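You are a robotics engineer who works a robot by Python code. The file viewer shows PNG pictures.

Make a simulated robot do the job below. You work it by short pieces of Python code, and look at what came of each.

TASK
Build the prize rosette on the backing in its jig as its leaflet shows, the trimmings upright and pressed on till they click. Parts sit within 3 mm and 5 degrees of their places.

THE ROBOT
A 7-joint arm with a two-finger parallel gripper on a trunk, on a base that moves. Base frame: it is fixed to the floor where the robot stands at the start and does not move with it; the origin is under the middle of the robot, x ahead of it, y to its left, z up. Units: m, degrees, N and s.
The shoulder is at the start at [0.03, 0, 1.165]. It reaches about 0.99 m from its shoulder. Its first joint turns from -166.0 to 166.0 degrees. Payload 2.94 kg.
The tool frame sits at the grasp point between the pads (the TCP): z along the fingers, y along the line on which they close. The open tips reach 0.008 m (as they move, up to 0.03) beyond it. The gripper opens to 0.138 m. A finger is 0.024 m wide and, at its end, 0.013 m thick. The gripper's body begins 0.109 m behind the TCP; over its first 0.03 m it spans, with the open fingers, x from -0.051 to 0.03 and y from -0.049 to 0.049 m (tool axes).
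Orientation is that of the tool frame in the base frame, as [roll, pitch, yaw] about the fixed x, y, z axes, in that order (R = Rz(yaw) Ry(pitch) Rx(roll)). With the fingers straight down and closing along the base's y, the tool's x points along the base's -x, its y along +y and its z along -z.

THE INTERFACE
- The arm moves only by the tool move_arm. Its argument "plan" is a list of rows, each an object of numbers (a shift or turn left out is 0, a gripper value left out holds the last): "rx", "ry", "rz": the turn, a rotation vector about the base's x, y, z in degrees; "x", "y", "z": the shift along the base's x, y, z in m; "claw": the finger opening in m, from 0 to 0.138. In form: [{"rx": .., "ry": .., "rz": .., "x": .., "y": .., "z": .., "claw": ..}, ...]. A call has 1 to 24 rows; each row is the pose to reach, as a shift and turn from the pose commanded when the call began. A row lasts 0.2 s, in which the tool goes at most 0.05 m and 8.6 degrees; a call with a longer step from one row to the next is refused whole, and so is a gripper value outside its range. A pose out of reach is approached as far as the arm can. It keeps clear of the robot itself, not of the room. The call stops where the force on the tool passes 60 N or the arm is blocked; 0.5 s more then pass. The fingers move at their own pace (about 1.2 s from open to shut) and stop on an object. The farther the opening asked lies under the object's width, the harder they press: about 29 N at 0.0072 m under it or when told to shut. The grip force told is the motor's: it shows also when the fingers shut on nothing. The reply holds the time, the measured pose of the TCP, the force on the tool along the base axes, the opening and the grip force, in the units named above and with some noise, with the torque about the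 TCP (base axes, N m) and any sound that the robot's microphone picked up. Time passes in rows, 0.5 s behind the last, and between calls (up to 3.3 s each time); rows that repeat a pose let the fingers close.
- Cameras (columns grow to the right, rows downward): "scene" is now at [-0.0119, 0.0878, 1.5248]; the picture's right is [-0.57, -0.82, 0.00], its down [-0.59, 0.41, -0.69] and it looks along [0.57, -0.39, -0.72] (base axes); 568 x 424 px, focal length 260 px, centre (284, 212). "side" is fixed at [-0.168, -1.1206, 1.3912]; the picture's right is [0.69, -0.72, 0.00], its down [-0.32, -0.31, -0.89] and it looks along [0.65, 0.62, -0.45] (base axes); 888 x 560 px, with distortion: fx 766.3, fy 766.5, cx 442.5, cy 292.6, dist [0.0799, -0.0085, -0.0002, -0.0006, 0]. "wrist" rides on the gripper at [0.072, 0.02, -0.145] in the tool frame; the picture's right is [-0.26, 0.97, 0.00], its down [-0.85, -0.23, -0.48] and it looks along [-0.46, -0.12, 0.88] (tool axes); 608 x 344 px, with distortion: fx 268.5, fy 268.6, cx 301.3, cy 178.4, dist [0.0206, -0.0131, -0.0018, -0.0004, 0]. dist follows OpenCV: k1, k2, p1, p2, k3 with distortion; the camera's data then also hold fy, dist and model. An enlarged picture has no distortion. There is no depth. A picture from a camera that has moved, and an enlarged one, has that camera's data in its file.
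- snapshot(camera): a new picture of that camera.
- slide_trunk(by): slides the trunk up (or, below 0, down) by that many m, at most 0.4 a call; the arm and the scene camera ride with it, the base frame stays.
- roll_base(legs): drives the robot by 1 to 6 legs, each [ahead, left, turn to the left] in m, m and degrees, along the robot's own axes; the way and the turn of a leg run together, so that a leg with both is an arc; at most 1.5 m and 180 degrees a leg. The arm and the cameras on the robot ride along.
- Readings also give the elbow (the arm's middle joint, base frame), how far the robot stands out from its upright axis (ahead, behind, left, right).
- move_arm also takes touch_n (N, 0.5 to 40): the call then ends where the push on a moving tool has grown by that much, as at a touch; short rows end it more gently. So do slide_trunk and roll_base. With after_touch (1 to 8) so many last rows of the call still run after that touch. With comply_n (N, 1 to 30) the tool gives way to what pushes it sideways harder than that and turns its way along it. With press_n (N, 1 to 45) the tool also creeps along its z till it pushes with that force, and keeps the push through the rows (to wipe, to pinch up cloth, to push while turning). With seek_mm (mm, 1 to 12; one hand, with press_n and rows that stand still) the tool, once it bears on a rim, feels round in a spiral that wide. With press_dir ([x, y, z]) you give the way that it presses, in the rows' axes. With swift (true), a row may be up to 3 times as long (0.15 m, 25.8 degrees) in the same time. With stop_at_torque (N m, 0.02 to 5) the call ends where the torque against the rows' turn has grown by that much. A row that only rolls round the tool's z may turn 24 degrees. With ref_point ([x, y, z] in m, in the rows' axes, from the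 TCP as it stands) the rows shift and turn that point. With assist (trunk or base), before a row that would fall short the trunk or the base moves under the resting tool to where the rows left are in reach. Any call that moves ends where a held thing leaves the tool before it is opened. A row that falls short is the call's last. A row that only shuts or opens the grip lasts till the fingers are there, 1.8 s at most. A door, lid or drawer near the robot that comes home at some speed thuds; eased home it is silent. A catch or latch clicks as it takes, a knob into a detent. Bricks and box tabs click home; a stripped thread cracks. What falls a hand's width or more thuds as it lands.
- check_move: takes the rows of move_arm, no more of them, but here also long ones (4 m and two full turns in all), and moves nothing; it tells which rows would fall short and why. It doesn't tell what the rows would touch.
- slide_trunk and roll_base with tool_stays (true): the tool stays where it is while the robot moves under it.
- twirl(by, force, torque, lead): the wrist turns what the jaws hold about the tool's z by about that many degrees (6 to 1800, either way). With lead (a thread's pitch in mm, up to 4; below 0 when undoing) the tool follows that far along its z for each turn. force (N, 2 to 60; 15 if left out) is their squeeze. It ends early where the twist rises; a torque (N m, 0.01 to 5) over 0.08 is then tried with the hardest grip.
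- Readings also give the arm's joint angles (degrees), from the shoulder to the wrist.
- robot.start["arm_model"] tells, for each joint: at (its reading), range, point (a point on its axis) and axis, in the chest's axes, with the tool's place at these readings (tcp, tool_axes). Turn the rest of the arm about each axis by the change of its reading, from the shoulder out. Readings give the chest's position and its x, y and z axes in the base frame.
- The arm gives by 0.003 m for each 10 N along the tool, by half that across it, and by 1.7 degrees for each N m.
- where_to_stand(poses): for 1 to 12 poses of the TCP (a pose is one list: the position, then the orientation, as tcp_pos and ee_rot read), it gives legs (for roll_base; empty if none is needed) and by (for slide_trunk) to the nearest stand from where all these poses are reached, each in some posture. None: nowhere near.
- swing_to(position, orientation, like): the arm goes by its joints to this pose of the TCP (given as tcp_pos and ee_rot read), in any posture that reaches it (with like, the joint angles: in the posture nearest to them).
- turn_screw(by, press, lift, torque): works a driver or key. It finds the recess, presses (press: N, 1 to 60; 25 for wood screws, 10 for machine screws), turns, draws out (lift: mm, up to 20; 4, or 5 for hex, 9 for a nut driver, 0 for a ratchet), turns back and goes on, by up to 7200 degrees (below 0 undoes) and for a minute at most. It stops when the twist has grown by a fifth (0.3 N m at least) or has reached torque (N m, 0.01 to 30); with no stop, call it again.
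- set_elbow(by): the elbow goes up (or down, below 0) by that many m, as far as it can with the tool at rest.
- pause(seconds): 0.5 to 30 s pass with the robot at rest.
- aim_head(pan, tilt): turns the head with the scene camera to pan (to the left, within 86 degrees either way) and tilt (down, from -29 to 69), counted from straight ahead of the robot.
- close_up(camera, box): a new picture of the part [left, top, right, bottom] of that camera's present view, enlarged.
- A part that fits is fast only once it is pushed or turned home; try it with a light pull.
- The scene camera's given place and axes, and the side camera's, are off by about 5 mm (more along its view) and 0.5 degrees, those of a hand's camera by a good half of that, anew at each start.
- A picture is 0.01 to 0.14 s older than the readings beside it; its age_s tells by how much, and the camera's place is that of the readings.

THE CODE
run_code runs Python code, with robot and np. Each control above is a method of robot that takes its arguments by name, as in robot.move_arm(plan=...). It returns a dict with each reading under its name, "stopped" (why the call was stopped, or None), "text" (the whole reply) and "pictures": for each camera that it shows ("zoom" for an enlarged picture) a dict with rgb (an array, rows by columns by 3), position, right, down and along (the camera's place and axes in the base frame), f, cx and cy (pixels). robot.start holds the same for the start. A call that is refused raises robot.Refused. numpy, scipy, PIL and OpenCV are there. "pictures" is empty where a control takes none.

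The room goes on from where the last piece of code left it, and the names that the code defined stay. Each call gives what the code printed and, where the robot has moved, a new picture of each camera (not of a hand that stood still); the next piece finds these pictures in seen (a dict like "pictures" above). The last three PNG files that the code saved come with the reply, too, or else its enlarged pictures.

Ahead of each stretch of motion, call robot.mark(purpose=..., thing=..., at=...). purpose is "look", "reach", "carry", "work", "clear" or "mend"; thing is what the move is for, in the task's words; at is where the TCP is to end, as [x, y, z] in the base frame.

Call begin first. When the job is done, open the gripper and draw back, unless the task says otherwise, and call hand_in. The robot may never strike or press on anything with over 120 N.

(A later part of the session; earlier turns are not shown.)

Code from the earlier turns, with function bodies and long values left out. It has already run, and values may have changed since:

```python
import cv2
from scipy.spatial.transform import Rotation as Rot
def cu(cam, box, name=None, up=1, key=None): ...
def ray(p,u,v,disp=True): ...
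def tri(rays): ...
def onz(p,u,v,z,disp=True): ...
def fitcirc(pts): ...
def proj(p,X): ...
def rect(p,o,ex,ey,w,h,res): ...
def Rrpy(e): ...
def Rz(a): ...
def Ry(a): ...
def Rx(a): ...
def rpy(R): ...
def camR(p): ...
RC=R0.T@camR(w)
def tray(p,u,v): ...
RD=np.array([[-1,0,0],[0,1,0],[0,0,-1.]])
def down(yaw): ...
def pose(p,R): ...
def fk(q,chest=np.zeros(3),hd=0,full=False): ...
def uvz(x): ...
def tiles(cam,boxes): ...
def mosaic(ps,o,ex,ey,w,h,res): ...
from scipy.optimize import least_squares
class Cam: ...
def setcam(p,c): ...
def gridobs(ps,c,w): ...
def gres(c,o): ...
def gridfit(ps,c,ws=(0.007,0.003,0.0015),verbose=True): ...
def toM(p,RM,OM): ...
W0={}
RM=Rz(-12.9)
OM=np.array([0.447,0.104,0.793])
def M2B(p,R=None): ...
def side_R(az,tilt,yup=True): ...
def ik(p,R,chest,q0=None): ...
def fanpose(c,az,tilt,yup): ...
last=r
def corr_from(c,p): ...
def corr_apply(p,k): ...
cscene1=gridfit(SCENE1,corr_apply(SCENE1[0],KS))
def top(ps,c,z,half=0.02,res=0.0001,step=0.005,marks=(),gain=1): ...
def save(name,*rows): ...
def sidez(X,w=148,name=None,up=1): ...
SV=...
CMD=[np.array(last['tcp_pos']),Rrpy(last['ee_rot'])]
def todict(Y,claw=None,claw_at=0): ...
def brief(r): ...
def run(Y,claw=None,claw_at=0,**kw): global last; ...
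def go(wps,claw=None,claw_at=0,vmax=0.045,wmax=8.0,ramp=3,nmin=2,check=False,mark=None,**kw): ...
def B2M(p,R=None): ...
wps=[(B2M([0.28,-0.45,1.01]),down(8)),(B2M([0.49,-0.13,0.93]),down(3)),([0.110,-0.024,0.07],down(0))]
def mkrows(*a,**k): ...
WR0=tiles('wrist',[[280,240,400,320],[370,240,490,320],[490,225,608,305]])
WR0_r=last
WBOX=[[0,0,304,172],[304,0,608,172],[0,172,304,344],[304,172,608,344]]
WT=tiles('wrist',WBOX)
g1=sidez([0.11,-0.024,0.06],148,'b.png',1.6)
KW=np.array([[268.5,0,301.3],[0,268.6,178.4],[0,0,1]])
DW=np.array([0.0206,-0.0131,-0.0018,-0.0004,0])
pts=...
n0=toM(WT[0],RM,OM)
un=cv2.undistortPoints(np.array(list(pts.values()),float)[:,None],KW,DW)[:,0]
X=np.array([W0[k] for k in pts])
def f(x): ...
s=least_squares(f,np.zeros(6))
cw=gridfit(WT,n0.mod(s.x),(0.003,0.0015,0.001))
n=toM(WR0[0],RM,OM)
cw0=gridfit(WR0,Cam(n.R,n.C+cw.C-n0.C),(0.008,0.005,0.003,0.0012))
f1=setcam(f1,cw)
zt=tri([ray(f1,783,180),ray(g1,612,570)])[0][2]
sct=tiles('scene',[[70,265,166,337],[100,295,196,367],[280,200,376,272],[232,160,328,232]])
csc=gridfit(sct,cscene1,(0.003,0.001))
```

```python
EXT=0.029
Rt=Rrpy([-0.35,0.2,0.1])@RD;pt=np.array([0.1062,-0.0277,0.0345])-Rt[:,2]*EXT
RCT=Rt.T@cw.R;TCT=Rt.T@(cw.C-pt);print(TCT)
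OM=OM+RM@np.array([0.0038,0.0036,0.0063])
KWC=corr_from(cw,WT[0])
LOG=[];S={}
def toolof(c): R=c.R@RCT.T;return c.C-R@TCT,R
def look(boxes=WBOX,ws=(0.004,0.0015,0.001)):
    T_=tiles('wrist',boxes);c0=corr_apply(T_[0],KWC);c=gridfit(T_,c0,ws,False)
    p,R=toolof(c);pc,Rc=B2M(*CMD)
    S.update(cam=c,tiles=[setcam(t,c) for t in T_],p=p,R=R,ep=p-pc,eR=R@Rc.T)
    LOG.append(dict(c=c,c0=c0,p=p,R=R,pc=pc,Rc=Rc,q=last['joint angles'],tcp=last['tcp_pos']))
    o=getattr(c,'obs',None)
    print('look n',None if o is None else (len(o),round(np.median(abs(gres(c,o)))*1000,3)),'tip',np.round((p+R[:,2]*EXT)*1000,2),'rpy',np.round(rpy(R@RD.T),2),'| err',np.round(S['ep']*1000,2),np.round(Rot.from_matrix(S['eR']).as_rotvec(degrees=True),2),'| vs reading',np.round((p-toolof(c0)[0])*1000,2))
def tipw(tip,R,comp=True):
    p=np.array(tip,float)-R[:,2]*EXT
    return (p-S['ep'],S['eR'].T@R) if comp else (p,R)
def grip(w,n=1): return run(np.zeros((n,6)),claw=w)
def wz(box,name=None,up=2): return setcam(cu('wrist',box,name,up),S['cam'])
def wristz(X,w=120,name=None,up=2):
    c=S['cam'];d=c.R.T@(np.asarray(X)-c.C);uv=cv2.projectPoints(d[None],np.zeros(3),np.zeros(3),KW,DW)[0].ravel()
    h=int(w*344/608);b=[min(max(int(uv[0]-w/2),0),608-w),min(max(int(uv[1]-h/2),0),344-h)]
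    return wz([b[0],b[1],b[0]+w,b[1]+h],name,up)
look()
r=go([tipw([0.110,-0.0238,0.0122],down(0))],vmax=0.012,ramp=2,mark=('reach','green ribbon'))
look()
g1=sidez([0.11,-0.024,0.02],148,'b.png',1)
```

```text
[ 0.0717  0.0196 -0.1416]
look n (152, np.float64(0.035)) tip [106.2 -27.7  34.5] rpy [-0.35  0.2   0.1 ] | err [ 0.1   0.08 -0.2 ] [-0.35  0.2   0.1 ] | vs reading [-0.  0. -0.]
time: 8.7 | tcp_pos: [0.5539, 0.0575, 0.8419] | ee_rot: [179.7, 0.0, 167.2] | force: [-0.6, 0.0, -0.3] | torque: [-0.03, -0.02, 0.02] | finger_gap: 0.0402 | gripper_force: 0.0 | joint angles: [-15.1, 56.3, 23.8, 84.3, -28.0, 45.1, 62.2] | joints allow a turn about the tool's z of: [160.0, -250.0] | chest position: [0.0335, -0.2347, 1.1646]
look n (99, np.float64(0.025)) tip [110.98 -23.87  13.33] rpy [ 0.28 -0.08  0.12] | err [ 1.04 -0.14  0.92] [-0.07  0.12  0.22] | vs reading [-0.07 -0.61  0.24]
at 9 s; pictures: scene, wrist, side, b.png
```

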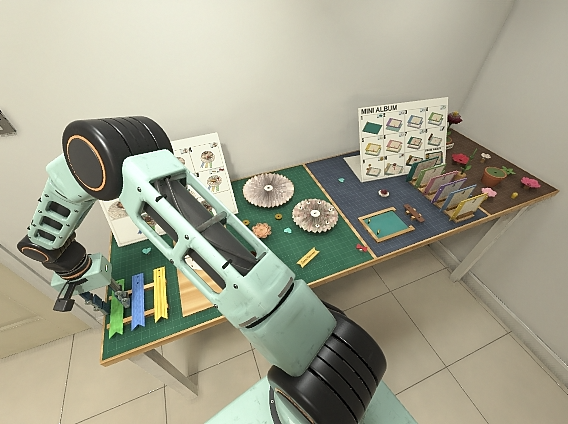

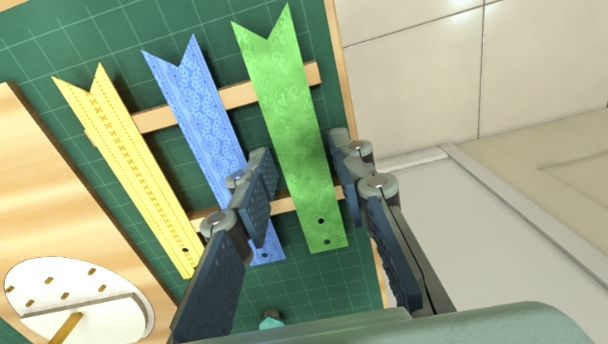

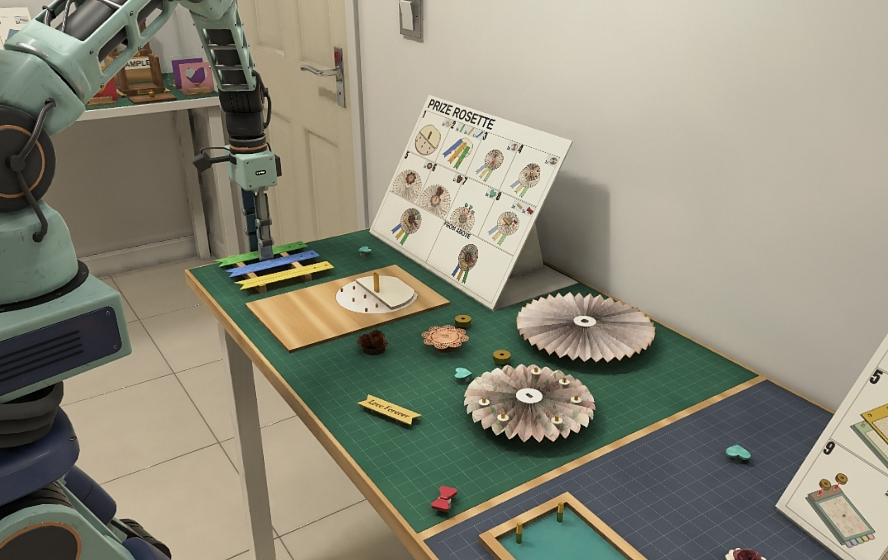

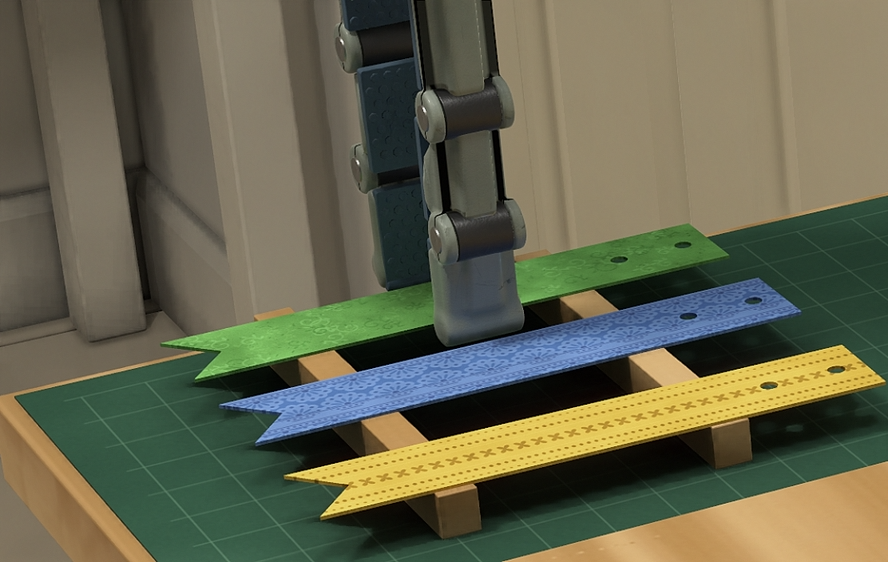

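```python
Y=np.zeros((3,6));Y[:,2]=-0.0012
r=run(Y,claw=0.028,claw_at=0.4)
look()
g1=sidez([0.11,-0.024,0.02],148,'b.png',1)
f1=wz([230,110,380,195],'a.png',1.5)
```

```text
time: 9.9 | tcp_pos: [0.5549, 0.0576, 0.8413] | ee_rot: [179.7, 0.1, 167.2] | force: [-0.9, -0.2, -1.1] | mean force: [-0.21, 0.34, -0.2] | torque: [0.01, 0.01, 0.04] | finger_gap: 0.0319 | gripper_force: 13.9 | joint angles: [-15.1, 56.4, 23.7, 84.3, -28.1, 45.0, 62.2] | joints allow a turn about the tool's z of: [160.0, -250.0] | chest position: [0.0335, -0.2347, 1.1646]
look n (94, np.float64(0.022)) tip [111.09 -23.75  12.21] rpy [ 0.28 -0.1   0.13] | err [ 1.14 -0.02  1.01] [-0.07  0.1   0.23] | vs reading [ 0.03 -0.83 -0.31]
at 10 s; pictures: scene, wrist, side, b.png, a.png
```

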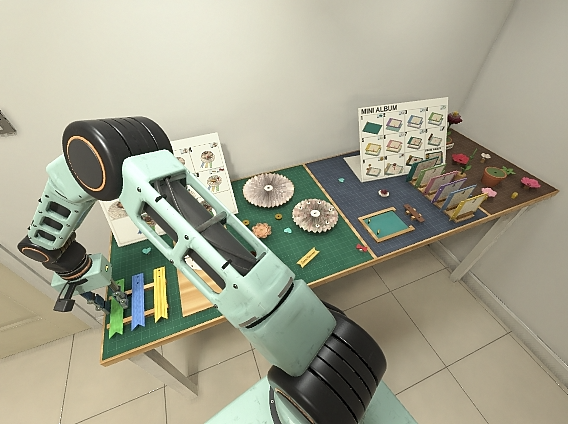

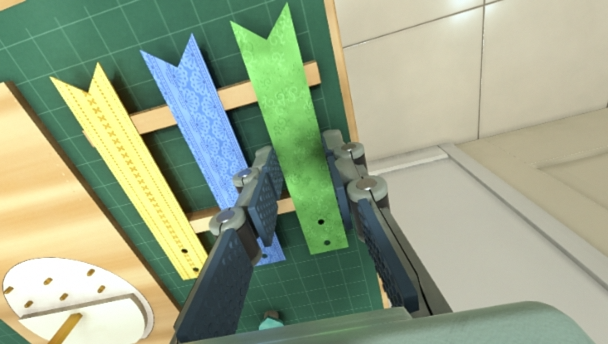

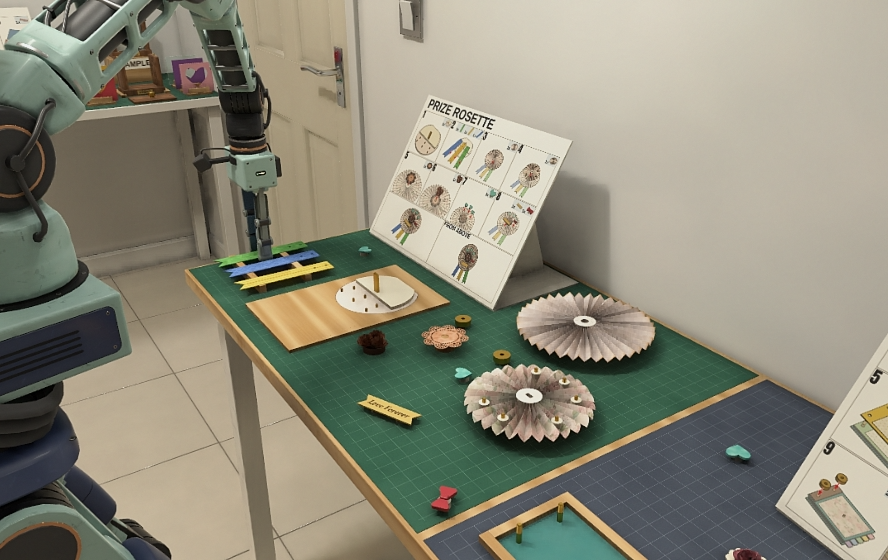

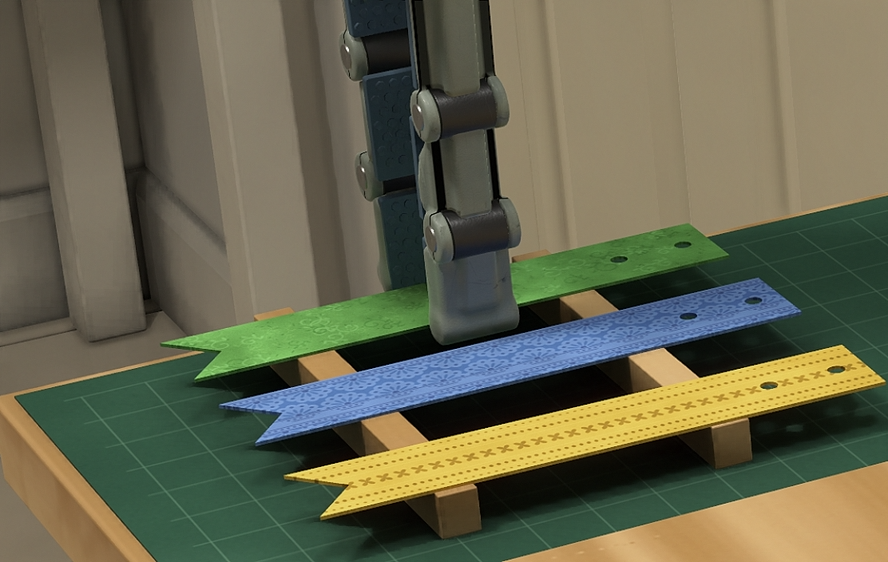

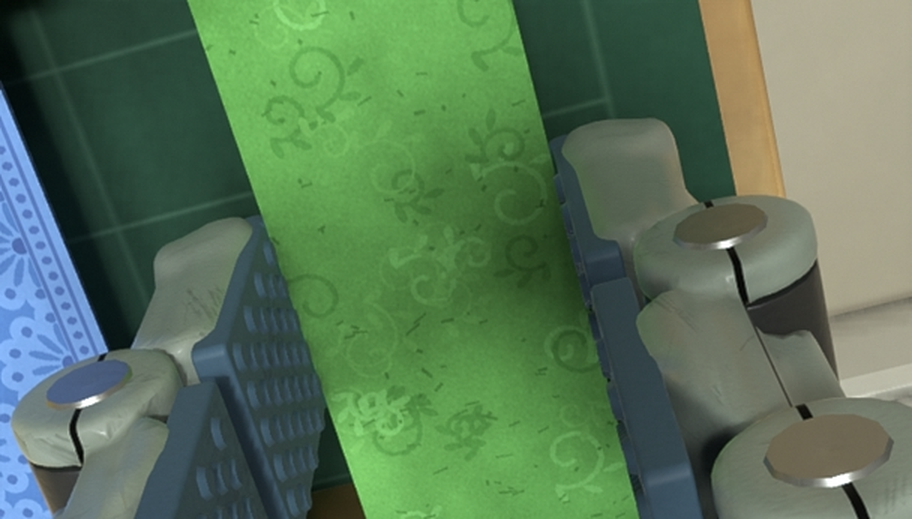

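```python
H={}
def hold(p,R): H['p']=S['R'].T@(np.asarray(p)-S['p']);H['R']=S['R'].T@R
def objw(p,R,comp=True):
    Rt=R@H['R'].T;pt=np.asarray(p,float)-Rt@H['p']
    return (pt-S['ep'],S['eR'].T@Rt) if comp else (pt,Rt)
def objnow(): return S['p']+S['R']@H['p'],S['R']@H['R']
def draw(p,curves,up=1,crop=None,col=(255,0,0),gain=1):
    im=p['rgb']
    if gain!=1: im=(255*(im/255.)**(1/gain)).astype(np.uint8)
    im=cv2.resize(im,None,fx=up,fy=up,interpolation=cv2.INTER_CUBIC)
    for cv_ in curves:
        uv=proj(p,np.atleast_2d(cv_))*up-.5
        if len(uv)==1: cv2.drawMarker(im,tuple(np.round(uv[0]).astype(int).tolist()),col,cv2.MARKER_CROSS,9,1)
        else: cv2.polylines(im,[(uv*16).astype(np.int32)],False,col,1,cv2.LINE_AA,4)
    if crop is not None:
        u,v=(proj(p,np.asarray(crop[0]))*up).astype(int);w_,h_=crop[1:]
        x0=max(u-w_//2,0);y0=max(v-h_//2,0);im=im[y0:y0+h_,x0:x0+w_]
    return im
def circ(c,r,R=np.eye(3)):
    a=np.linspace(0,2*np.pi,60);return np.asarray(c)+(np.c_[np.cos(a),np.sin(a),0*a]*r)@R.T
RIB=np.array([[9,16,0],[9,-16,0],[-166,-16,0],[-152.4,0,0],[-166,16,0],[9,16,0]])/1000
def ribcurves(p,R): return [p+RIB@R.T,circ(p,0.0027,R),circ(p+R@[-0.022,0,0],0.0027,R)]
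hold([0.18985,-0.02372,0.0152],Rz(0.08))
PIN={'g':([0.1941,-0.3225],11.0),'y':([0.1941,-0.28175],0.0),'b':([0.1941,-0.2411],-11.0)}
x,y=PIN['g'][0]
r=go([objw([0.190,-0.032,0.036],Rz(0.3)),objw([0.191,-0.17,0.05],Rz(5)),objw([x,y+0.012,0.033],Rz(10.7)),objw([x,y,0.018],Rz(11))],vmax=0.035,mark=('carry','green ribbon',[0.117,-0.3375,0.036]))
look()
po,Ro=objnow();print(po*1000,rpy(Ro))
g1=sidez(po+[-0.07,0,0],148);f1=wristz(po+[-0.01,0,0],102)
save('a.png',draw(g1,ribcurves(po,Ro),1.6));save('b.png',draw(f1,ribcurves(po,Ro),1.5))
```

```text
time: 13.1 | tcp_pos: [0.4879, -0.2494, 0.8443] | ee_rot: [-180.0, 0.2, 177.7] | force: [0.0, -0.2, -0.3] | torque: [-0.02, 0.0, 0.02] | finger_gap: 0.0319 | gripper_force: 13.2 | joint angles: [22.2, 41.6, 23.9, 117.7, -35.7, 27.5, 30.9] | joints allow a turn about the tool's z of: [230.0, -230.0] | chest position: [0.0338, -0.2348, 1.1633]
look n (320, np.float64(0.039)) tip [ 114.22 -338.1    15.62] rpy [-0.04 -0.34 10.63] | err [-1.57 -0.52  1.61] [-0.34 -0.2  -0.19] | vs reading [-0.24 -0.52 -0.35]
[ 191.6391 -323.6951   18.9427] [-0.3247 -0.2455 10.5827]
at 13 s; pictures: scene, wrist, side, a.png, b.png
```

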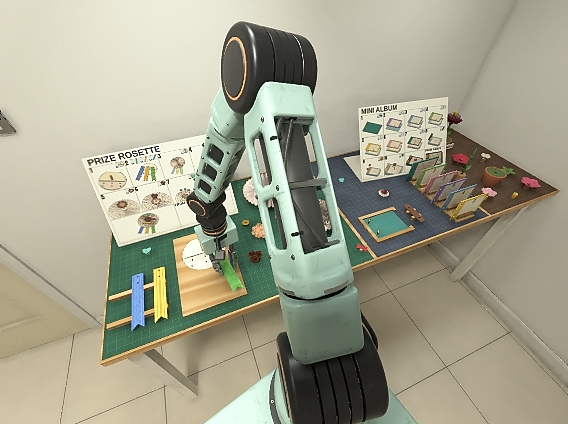

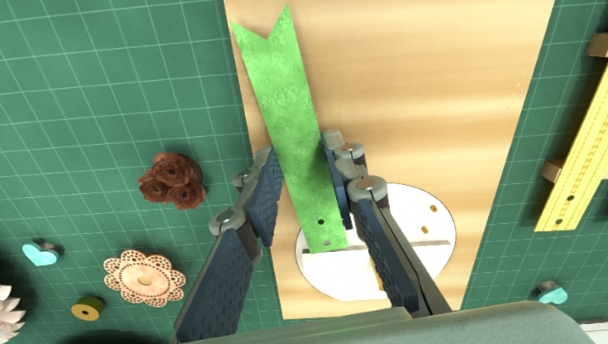

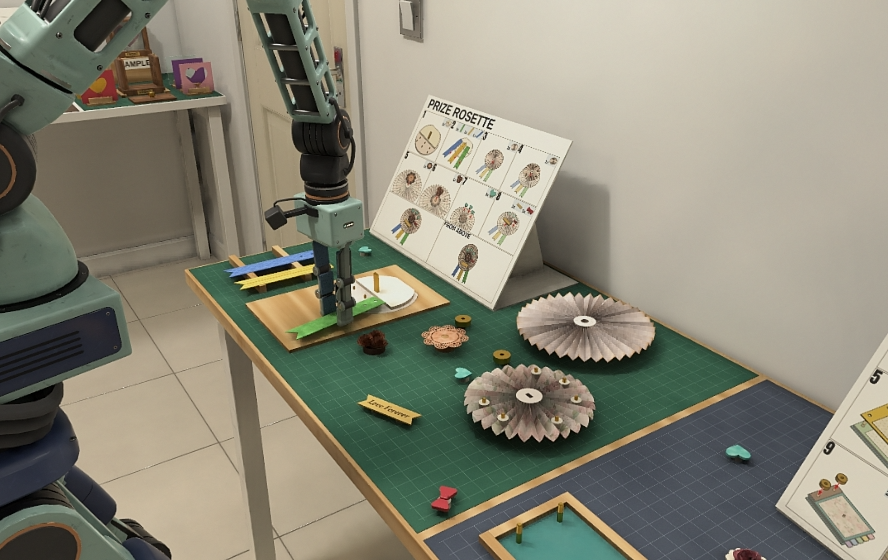

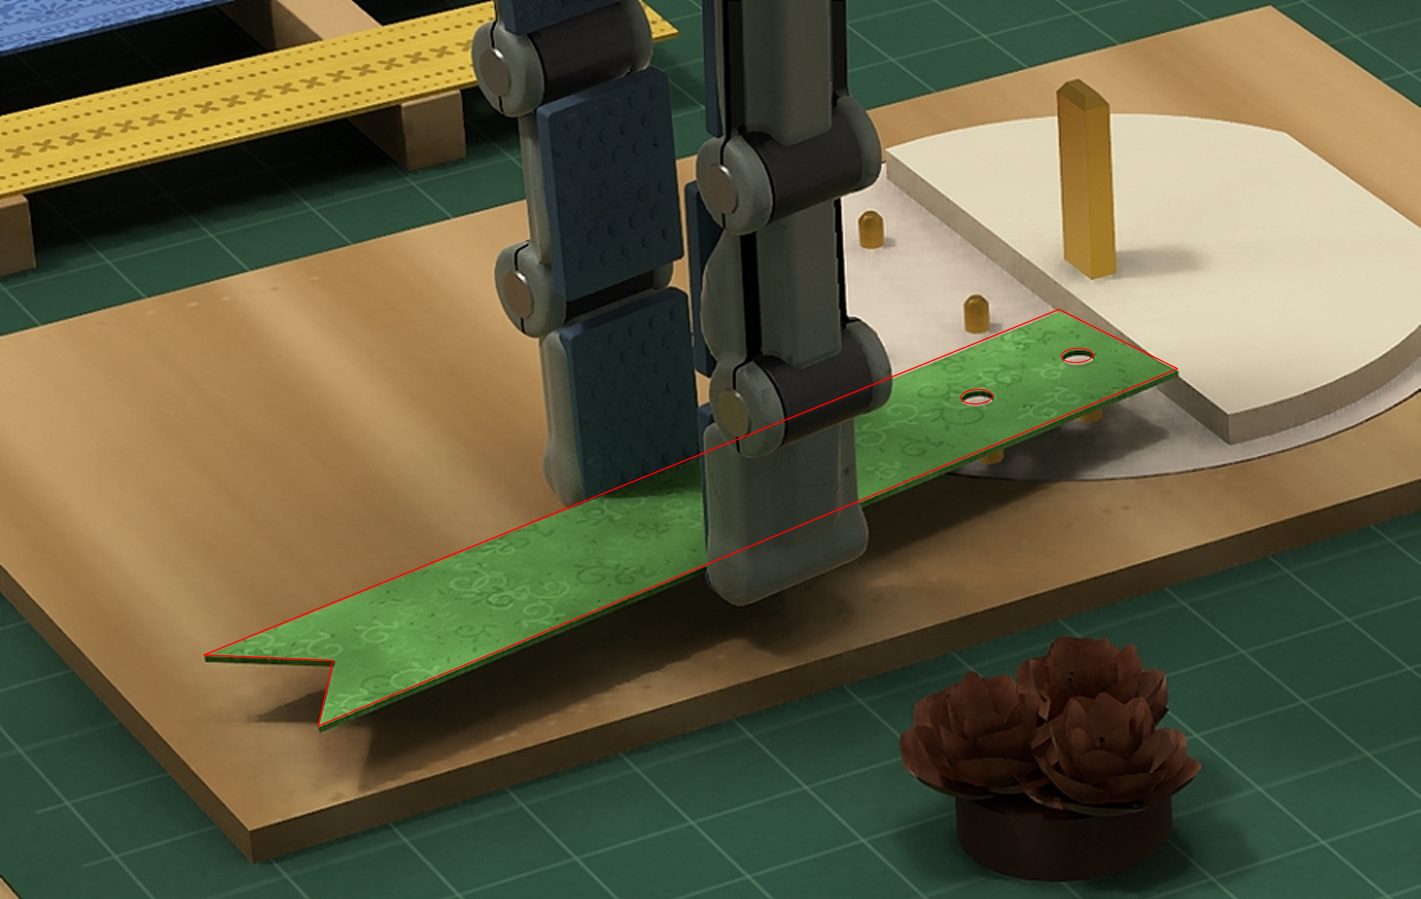

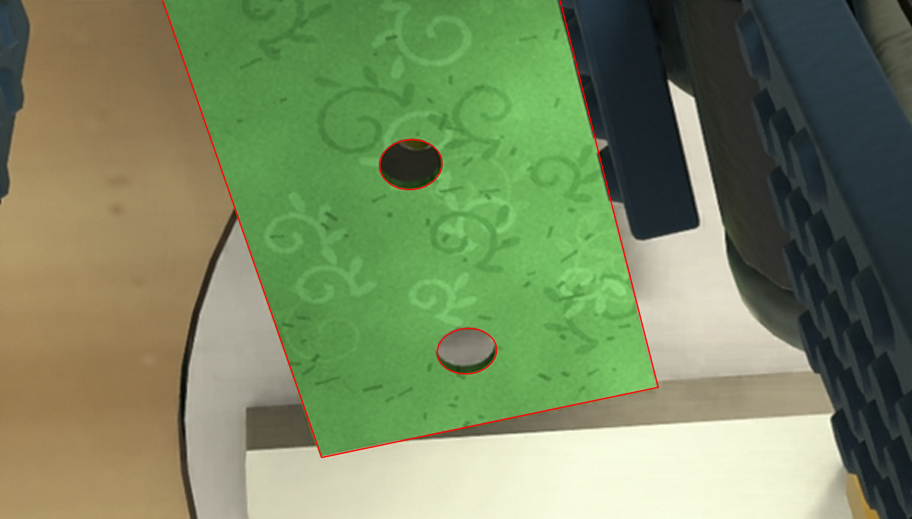

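```python
pins=[]
for k,(c,a) in PIN.items(): pins+=[np.r_[c,0],np.r_[c,0]+Rz(a)@[-0.022,0,0]]
cur=[circ(p+[0,0,0.0058],0.00225) for p in pins]+[circ(p+[0,0,0.0123],0.001) for p in pins]
save('a.png',draw(SV['jig'],cur,3,([0.185,-0.282,0.01],1000,600)))
r=go([objw([x,y,0.0148],Rz(11))],vmax=0.004,ramp=1.5)
look();po,Ro=objnow();print(po*1000,rpy(Ro))
```

```text
time: 13.9 | tcp_pos: [0.4912, -0.2492, 0.8386] | ee_rot: [179.3, 0.0, 178.3] | force: [-1.1, -0.7, -0.2] | torque: [0.02, -0.01, 0.01] | finger_gap: 0.0319 | gripper_force: 13.8 | joint angles: [22.8, 42.8, 24.4, 116.7, -35.5, 27.7, 29.6] | joints allow a turn about the tool's z of: [230.0, -230.0] | chest position: [0.0338, -0.2349, 1.1633]
look n (300, np.float64(0.041)) tip [ 117.04 -336.3    10.83] rpy [ 0.63 -0.07 11.19] | err [-1.25  0.46  0.63] [-0.   -0.11 -0.05] | vs reading [-0.03 -0.2   0.55]
[ 194.3422 -321.1709   13.7801] [ 0.3481  0.0277 11.1461]
at 14 s; pictures: scene, wrist, side, a.png
```

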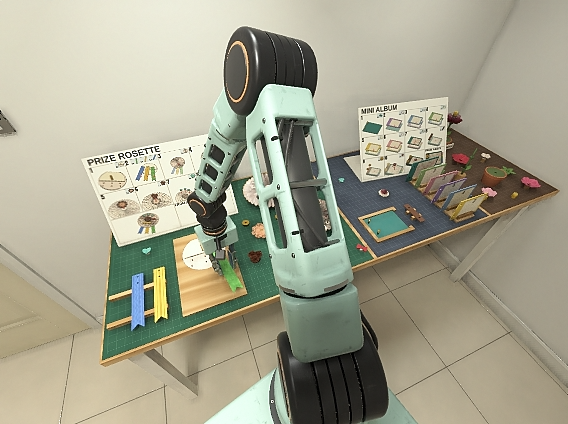

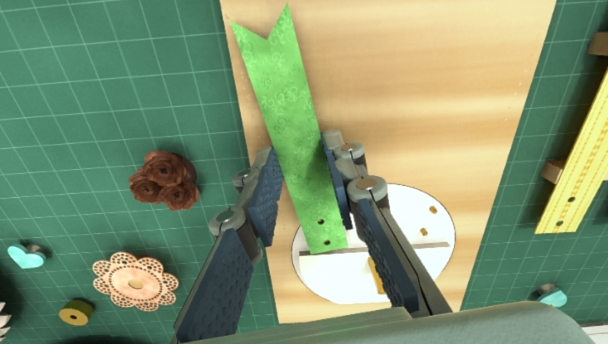

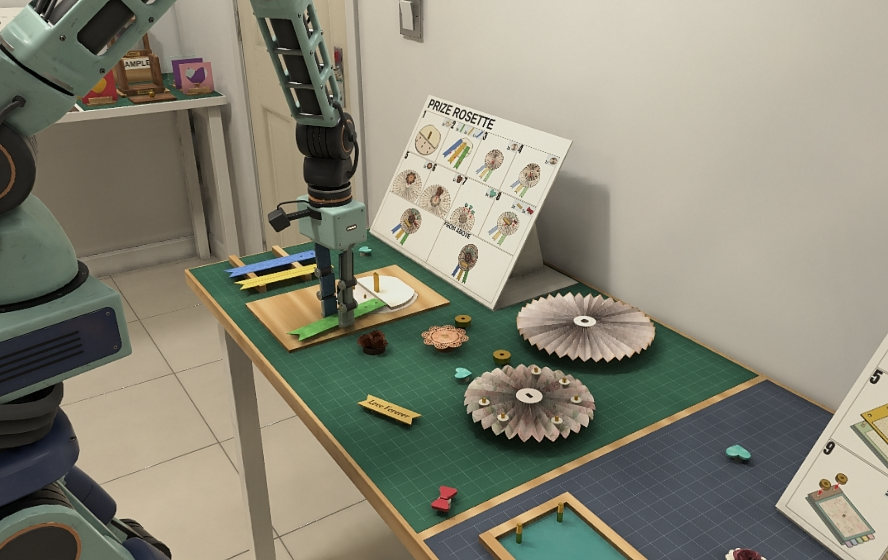

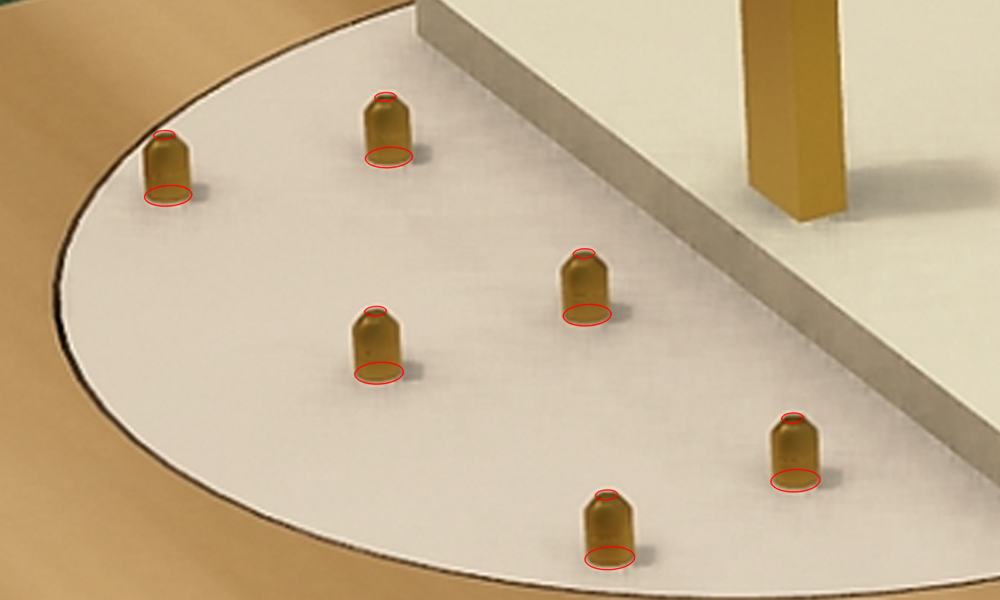

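```python
r=go([objw([x,y,0.0128],Rz(11)),objw([x,y,0.0094],Rz(11))],vmax=0.002,ramp=1,touch_n=4)
look();po,Ro=objnow();print(po*1000,rpy(Ro))
g1=sidez(po+[-0.07,0,0],148)
save('a.png',draw(g1,ribcurves(po,Ro),1.3))
```

```text
time: 15.0 | tcp_pos: [0.4915, -0.2512, 0.8353] | ee_rot: [179.8, -0.1, 178.4] | force: [0.1, 1.7, 2.7] | torque: [-0.1, 0.02, 0.03] | finger_gap: 0.0319 | gripper_force: 14.7 | joint angles: [22.1, 43.3, 23.7, 116.3, -35.8, 27.7, 30.1] | joints allow a turn about the tool's z of: [230.0, -230.0] | chest position: [0.0335, -0.2348, 1.1633]
look n (283, np.float64(0.04)) tip [ 117.36 -337.97    7.38] rpy [ 0.19  0.13 11.18] | err [-0.55  0.    1.6 ] [-0.14  0.1   0.08] | vs reading [ 0.15 -0.11  0.57]
[ 194.6639 -322.8346   10.0544] [-0.0912  0.228  11.1313]
at 15 s; pictures: scene, wrist, side, a.png
```

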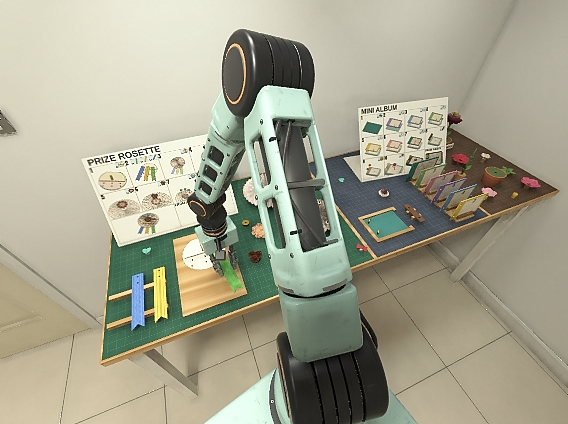

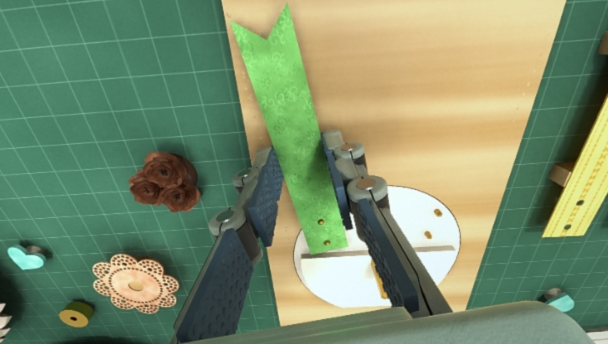

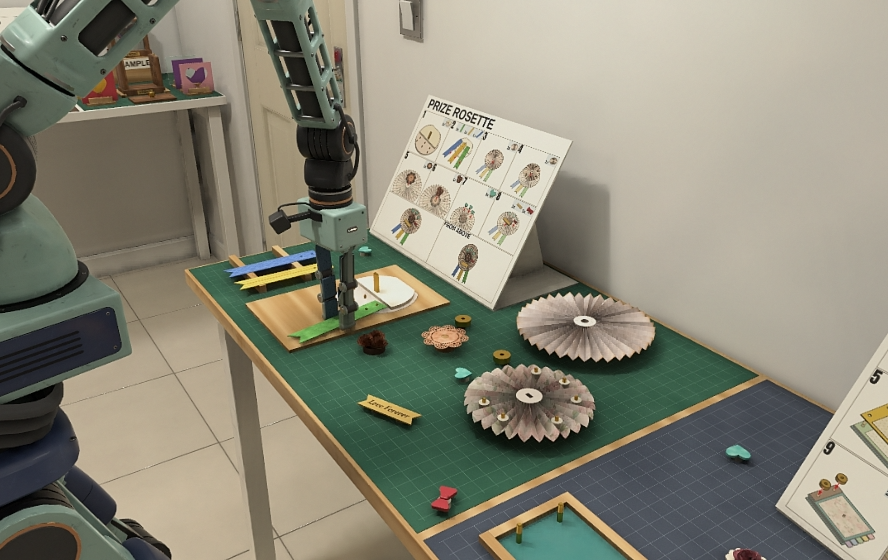

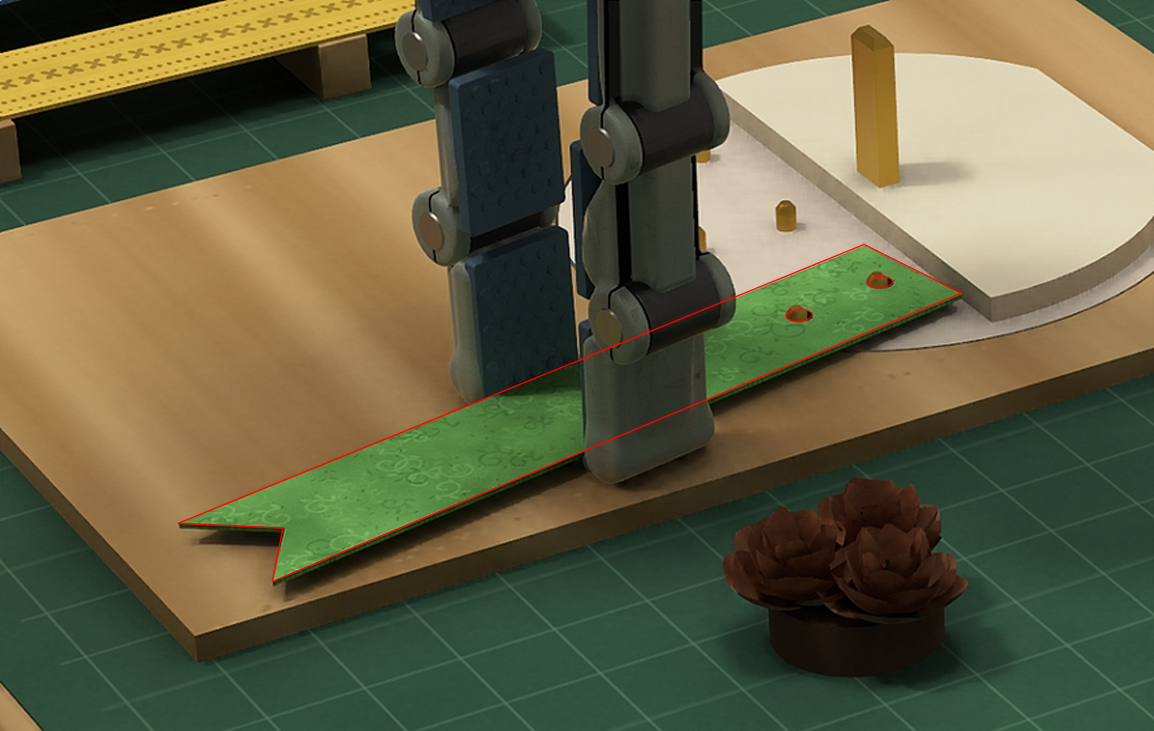

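```python
def seterr(ep,er=(0,0,0)): S['ep']=np.array(ep)/1000.;S['eR']=Rot.from_rotvec(er,degrees=True).as_matrix()
def here(dz=0,dx=0,dy=0):
    p,R=B2M(*CMD);return p+[dx,dy,dz],R
def mark(purpose,thing,pM): robot.mark(purpose=purpose,thing=thing,at=[round(float(a),4) for a in M2B(pM)])
mark('clear','green ribbon',here(0.02)[0])
grip(0.040)
seterr([0.2,0,0.9],[-0.1,0.05,0.1])
r=go([here(0.02,0,0.003),tipw([0.113,-0.24,0.045],down(4)),tipw([0.110,-0.140,0.030],down(-1.2)),tipw([0.110,-0.1379,0.0132],down(-1.27))],vmax=0.035,mark=('reach','yellow ribbon'))
look()
g1=sidez([0.12,-0.24,0.01],200)
save('a.png',draw(g1,ribcurves(np.array([x,y,0.0072]),Rz(11)),1.3))
```

```text
time: 15.6 | tcp_pos: [0.4916, -0.2512, 0.8354] | ee_rot: [179.9, -0.1, 178.4] | force: [-0.4, -0.3, 2.7] | mean force: [-0.15, 0.56, 3.05] | torque: [-0.03, -0.01, 0.02] | finger_gap: 0.0402 | gripper_force: 0.0 | joint angles: [22.0, 43.2, 23.6, 116.4, -35.9, 27.7, 30.2] | joints allow a turn about the tool's z of: [230.0, -230.0] | chest position: [0.0335, -0.2348, 1.1633]
time: 18.0 | tcp_pos: [0.5294, -0.0532, 0.842] | ee_rot: [-179.9, 0.0, 165.8] | force: [0.5, -0.5, -0.4] | torque: [0.0, -0.04, -0.02] | finger_gap: 0.0403 | gripper_force: 0.1 | joint angles: [-4.5, 48.3, 22.2, 101.7, -29.0, 35.8, 58.1] | joints allow a turn about the tool's z of: [180.0, -260.0] | chest position: [0.034, -0.2349, 1.1645]
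look n (189, np.float64(0.024)) tip [ 109.37 -137.51   13.7 ] rpy [-0.09  0.   -1.33] | err [-0.43  0.44  1.4 ] [-0.19  0.05  0.04] | vs reading [-0.7  -0.85  0.1 ]
at 18 s; pictures: scene, wrist, side, a.png
```

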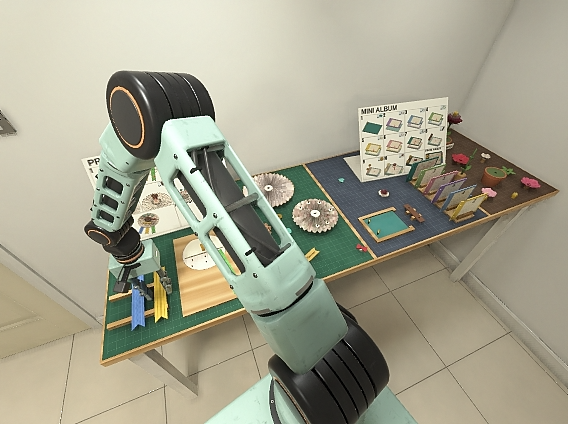

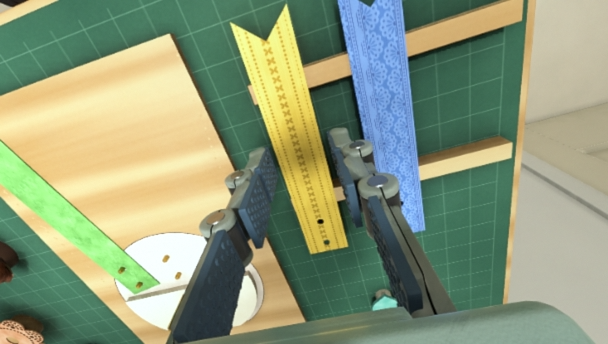

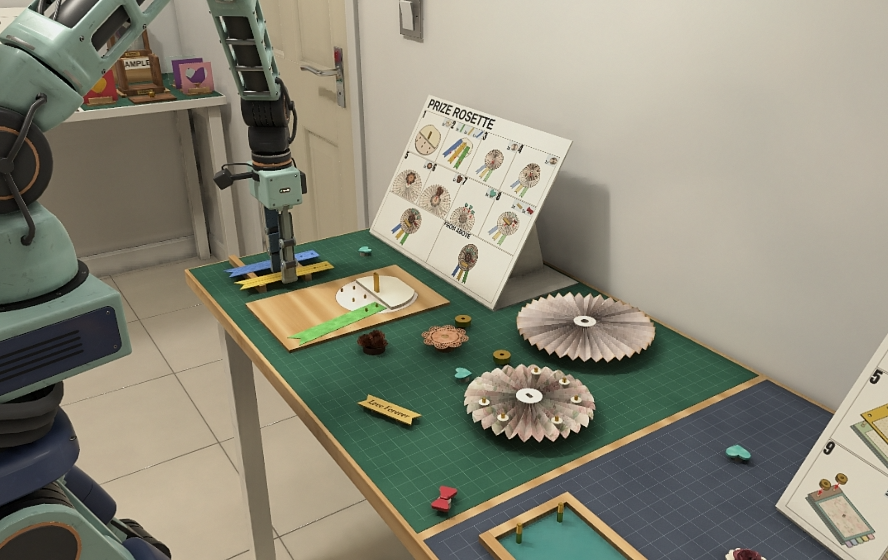

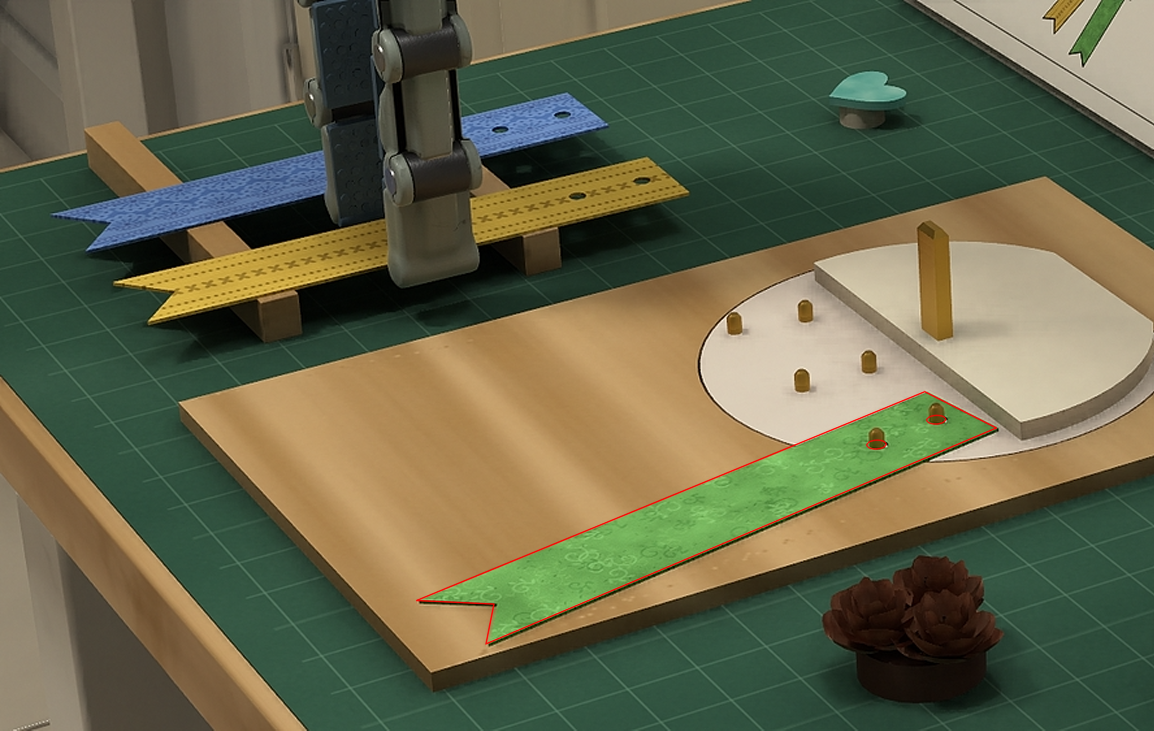

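```python
def nudge(d,n=2,**k):
    Y=np.zeros((n,6));Y[:,:3]=RM@np.array(d);return run(Y,**k)
nudge([0,-0.0003,-0.0007],3,claw=0.028,claw_at=0.4)
look()
hold([0.18885,-0.13968,0.0152],Rz(-1.3))
x,y=PIN['y'][0];seterr([-1.0,0,1.0],[-0.15,0,0])
r=go([objw([0.189,-0.144,0.031],Rz(-1.2)),objw([x,y+0.008,0.031],Rz(-0.1)),objw([x,y,0.0152],Rz(0))],vmax=0.025,mark=('carry','yellow ribbon',[0.115,y,0.036]))
look();po,Ro=objnow();print(po*1000,rpy(Ro))
g1=sidez(po+[-0.07,0,0],148);f1=wristz(po+[-0.01,0,0],102)
save('a.png',[draw(g1,ribcurves(po,Ro),1),draw(f1,ribcurves(po,Ro),1)])
```

```text
time: 19.2 | tcp_pos: [0.5276, -0.0543, 0.8412] | ee_rot: [-180.0, 0.0, 165.8] | force: [-0.3, 0.5, 0.5] | mean force: [-0.09, 0.01, -0.23] | torque: [-0.01, 0.02, 0.0] | finger_gap: 0.0319 | gripper_force: 13.8 | joint angles: [-4.4, 48.3, 22.1, 101.9, -29.0, 35.5, 58.1] | joints allow a turn about the tool's z of: [180.0, -260.0] | chest position: [0.034, -0.2349, 1.1645]
look n (187, np.float64(0.024)) tip [ 109.2  -138.74   12.87] rpy [-0.05 -0.04 -1.32] | err [-0.62 -0.51  1.27] [-0.15  0.01  0.05] | vs reading [ 0.21 -1.38  0.65]
time: 21.5 | tcp_pos: [0.5003, -0.1954, 0.8404] | ee_rot: [-179.9, 0.0, 166.8] | force: [-0.7, 0.7, -0.3] | torque: [-0.01, 0.03, -0.02] | finger_gap: 0.0319 | gripper_force: 14.1 | joint angles: [12.5, 42.8, 21.3, 114.5, -31.6, 28.5, 45.2] | joints allow a turn about the tool's z of: [210.0, -240.0] | chest position: [0.0333, -0.235, 1.1645]
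look n (301, np.float64(0.034)) tip [ 114.31 -282.96   12.42] rpy [-0.18 -0.05 -0.26] | err [-1.15 -0.28  0.55] [-0.29 -0.01 -0.24] | vs reading [-0.65 -1.22  0.23]
[ 193.9594 -282.4289   14.7693] [-0.1382 -0.0144 -0.2436]
at 22 s; pictures: scene, wrist, side, a.png
```

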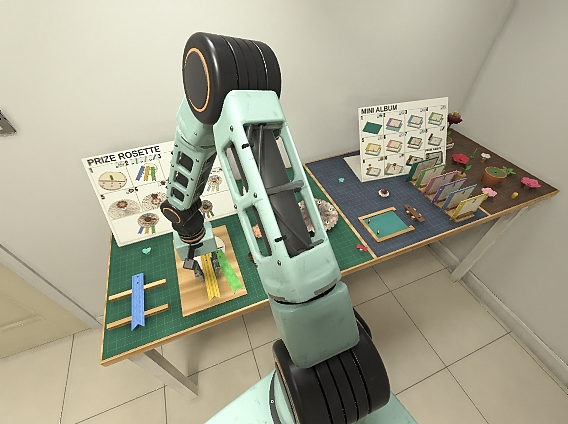

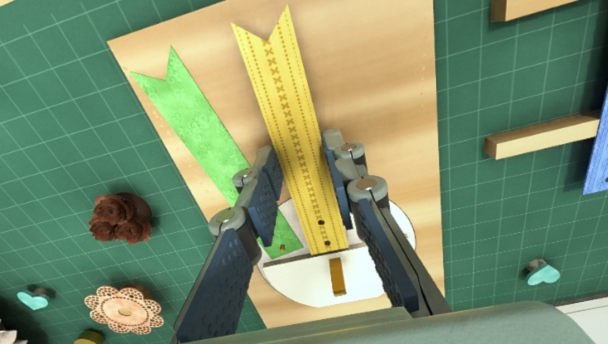

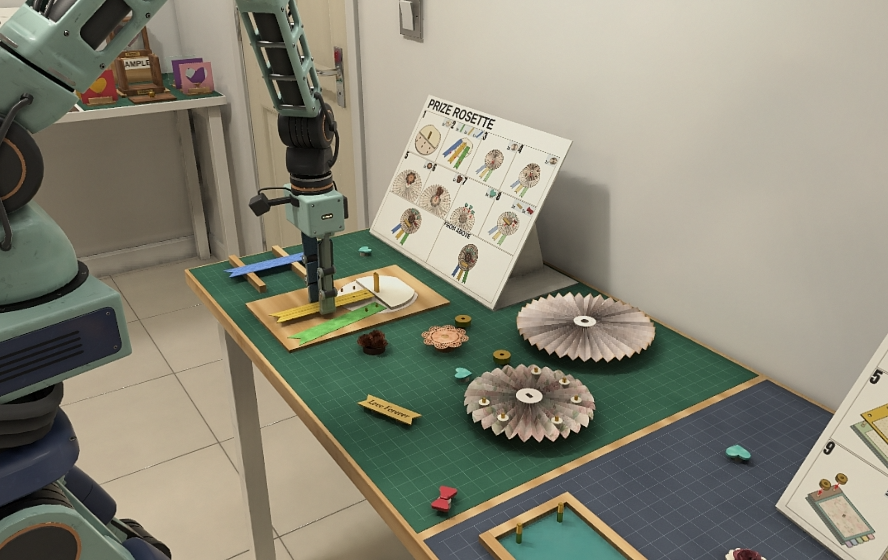

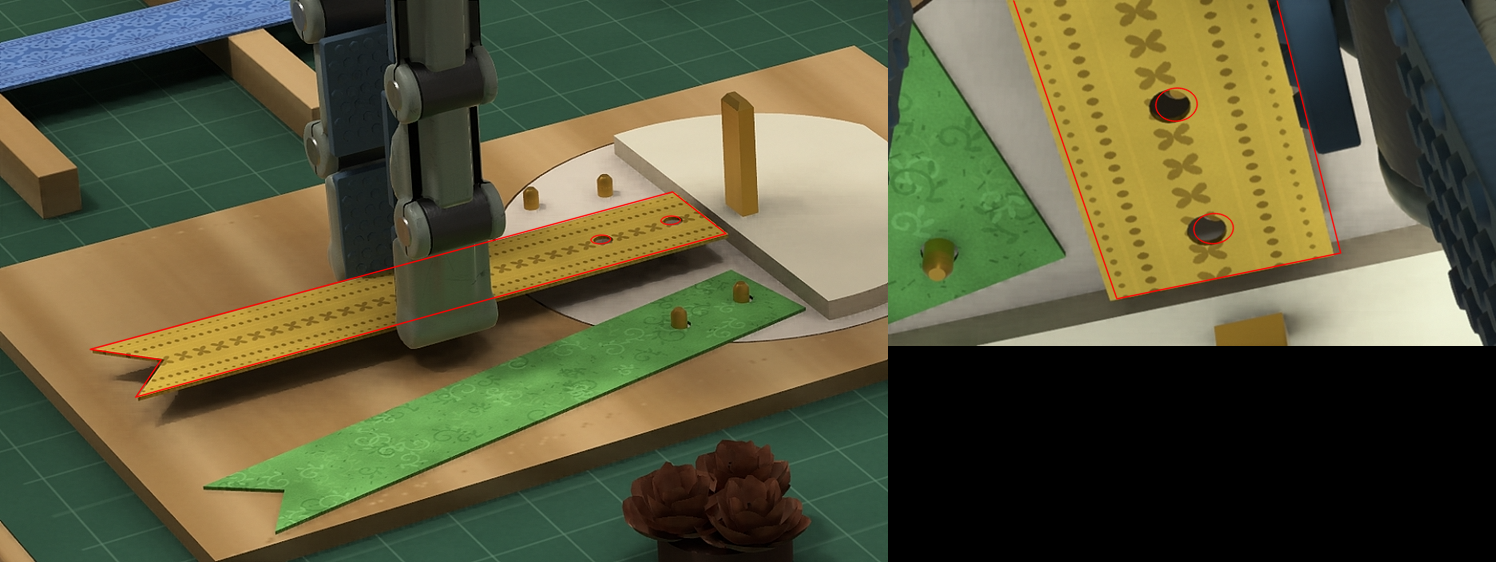

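```python
print(H['p']);H['p'][1]=-0.00012
look();po,Ro=objnow();print(po*1000,rpy(Ro))
f1=wristz(po+[-0.01,0,0],102);save('a.png',draw(f1,ribcurves(po,Ro),1))
```

```text
[-0.0797  0.0009  0.0267]
look n (303, np.float64(0.032)) tip [ 114.31 -282.96   12.42] rpy [-0.18 -0.05 -0.26] | err [-1.15 -0.28  0.55] [-0.29 -0.01 -0.24] | vs reading [-0.65 -1.22  0.23]
[ 193.955  -283.4346   14.7723] [-0.1381 -0.0136 -0.2439]
at 22 s; pictures: a.png
```

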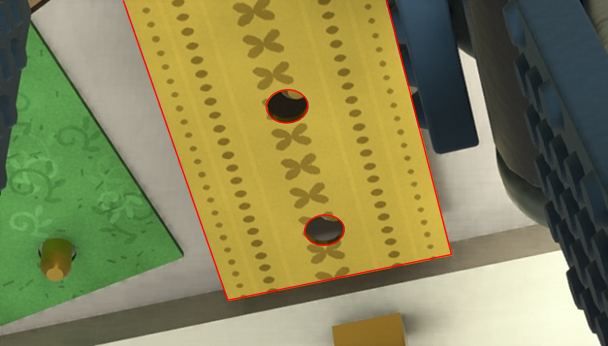

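```python
seterr([-0.9,0.3,0.6],[-0.1,0,-0.05])
r=go([objw([x,y,0.0135],Rz(0)),objw([x,y,0.0099],Rz(0))],vmax=0.002,ramp=1,touch_n=4)
look();po,Ro=objnow();print(po*1000,rpy(Ro))
f1=wristz(po+[-0.01,0,0],102);save('a.png',draw(f1,ribcurves(po,Ro),1))
```

```text
time: 22.6 | tcp_pos: [0.502, -0.1951, 0.8376] | ee_rot: [-179.7, 0.4, 166.9] | force: [-1.3, 0.5, 3.3] | torque: [0.0, -0.14, 0.02] | finger_gap: 0.0319 | gripper_force: 14.3 | joint angles: [11.9, 43.1, 20.7, 114.4, -32.1, 27.8, 45.6] | joints allow a turn about the tool's z of: [210.0, -240.0] | chest position: [0.0328, -0.2349, 1.1646]
look n (279, np.float64(0.033)) tip [ 115.23 -282.36    9.27] rpy [-0.21 -0.39 -0.18] | err [-0.29 -0.36  2.3 ] [-0.27 -0.35 -0.22] | vs reading [-0.78 -1.22  0.52]
[ 194.8686 -282.7254   12.0925] [-0.1666 -0.3535 -0.1678]
at 23 s; pictures: scene, wrist, side, a.png
```

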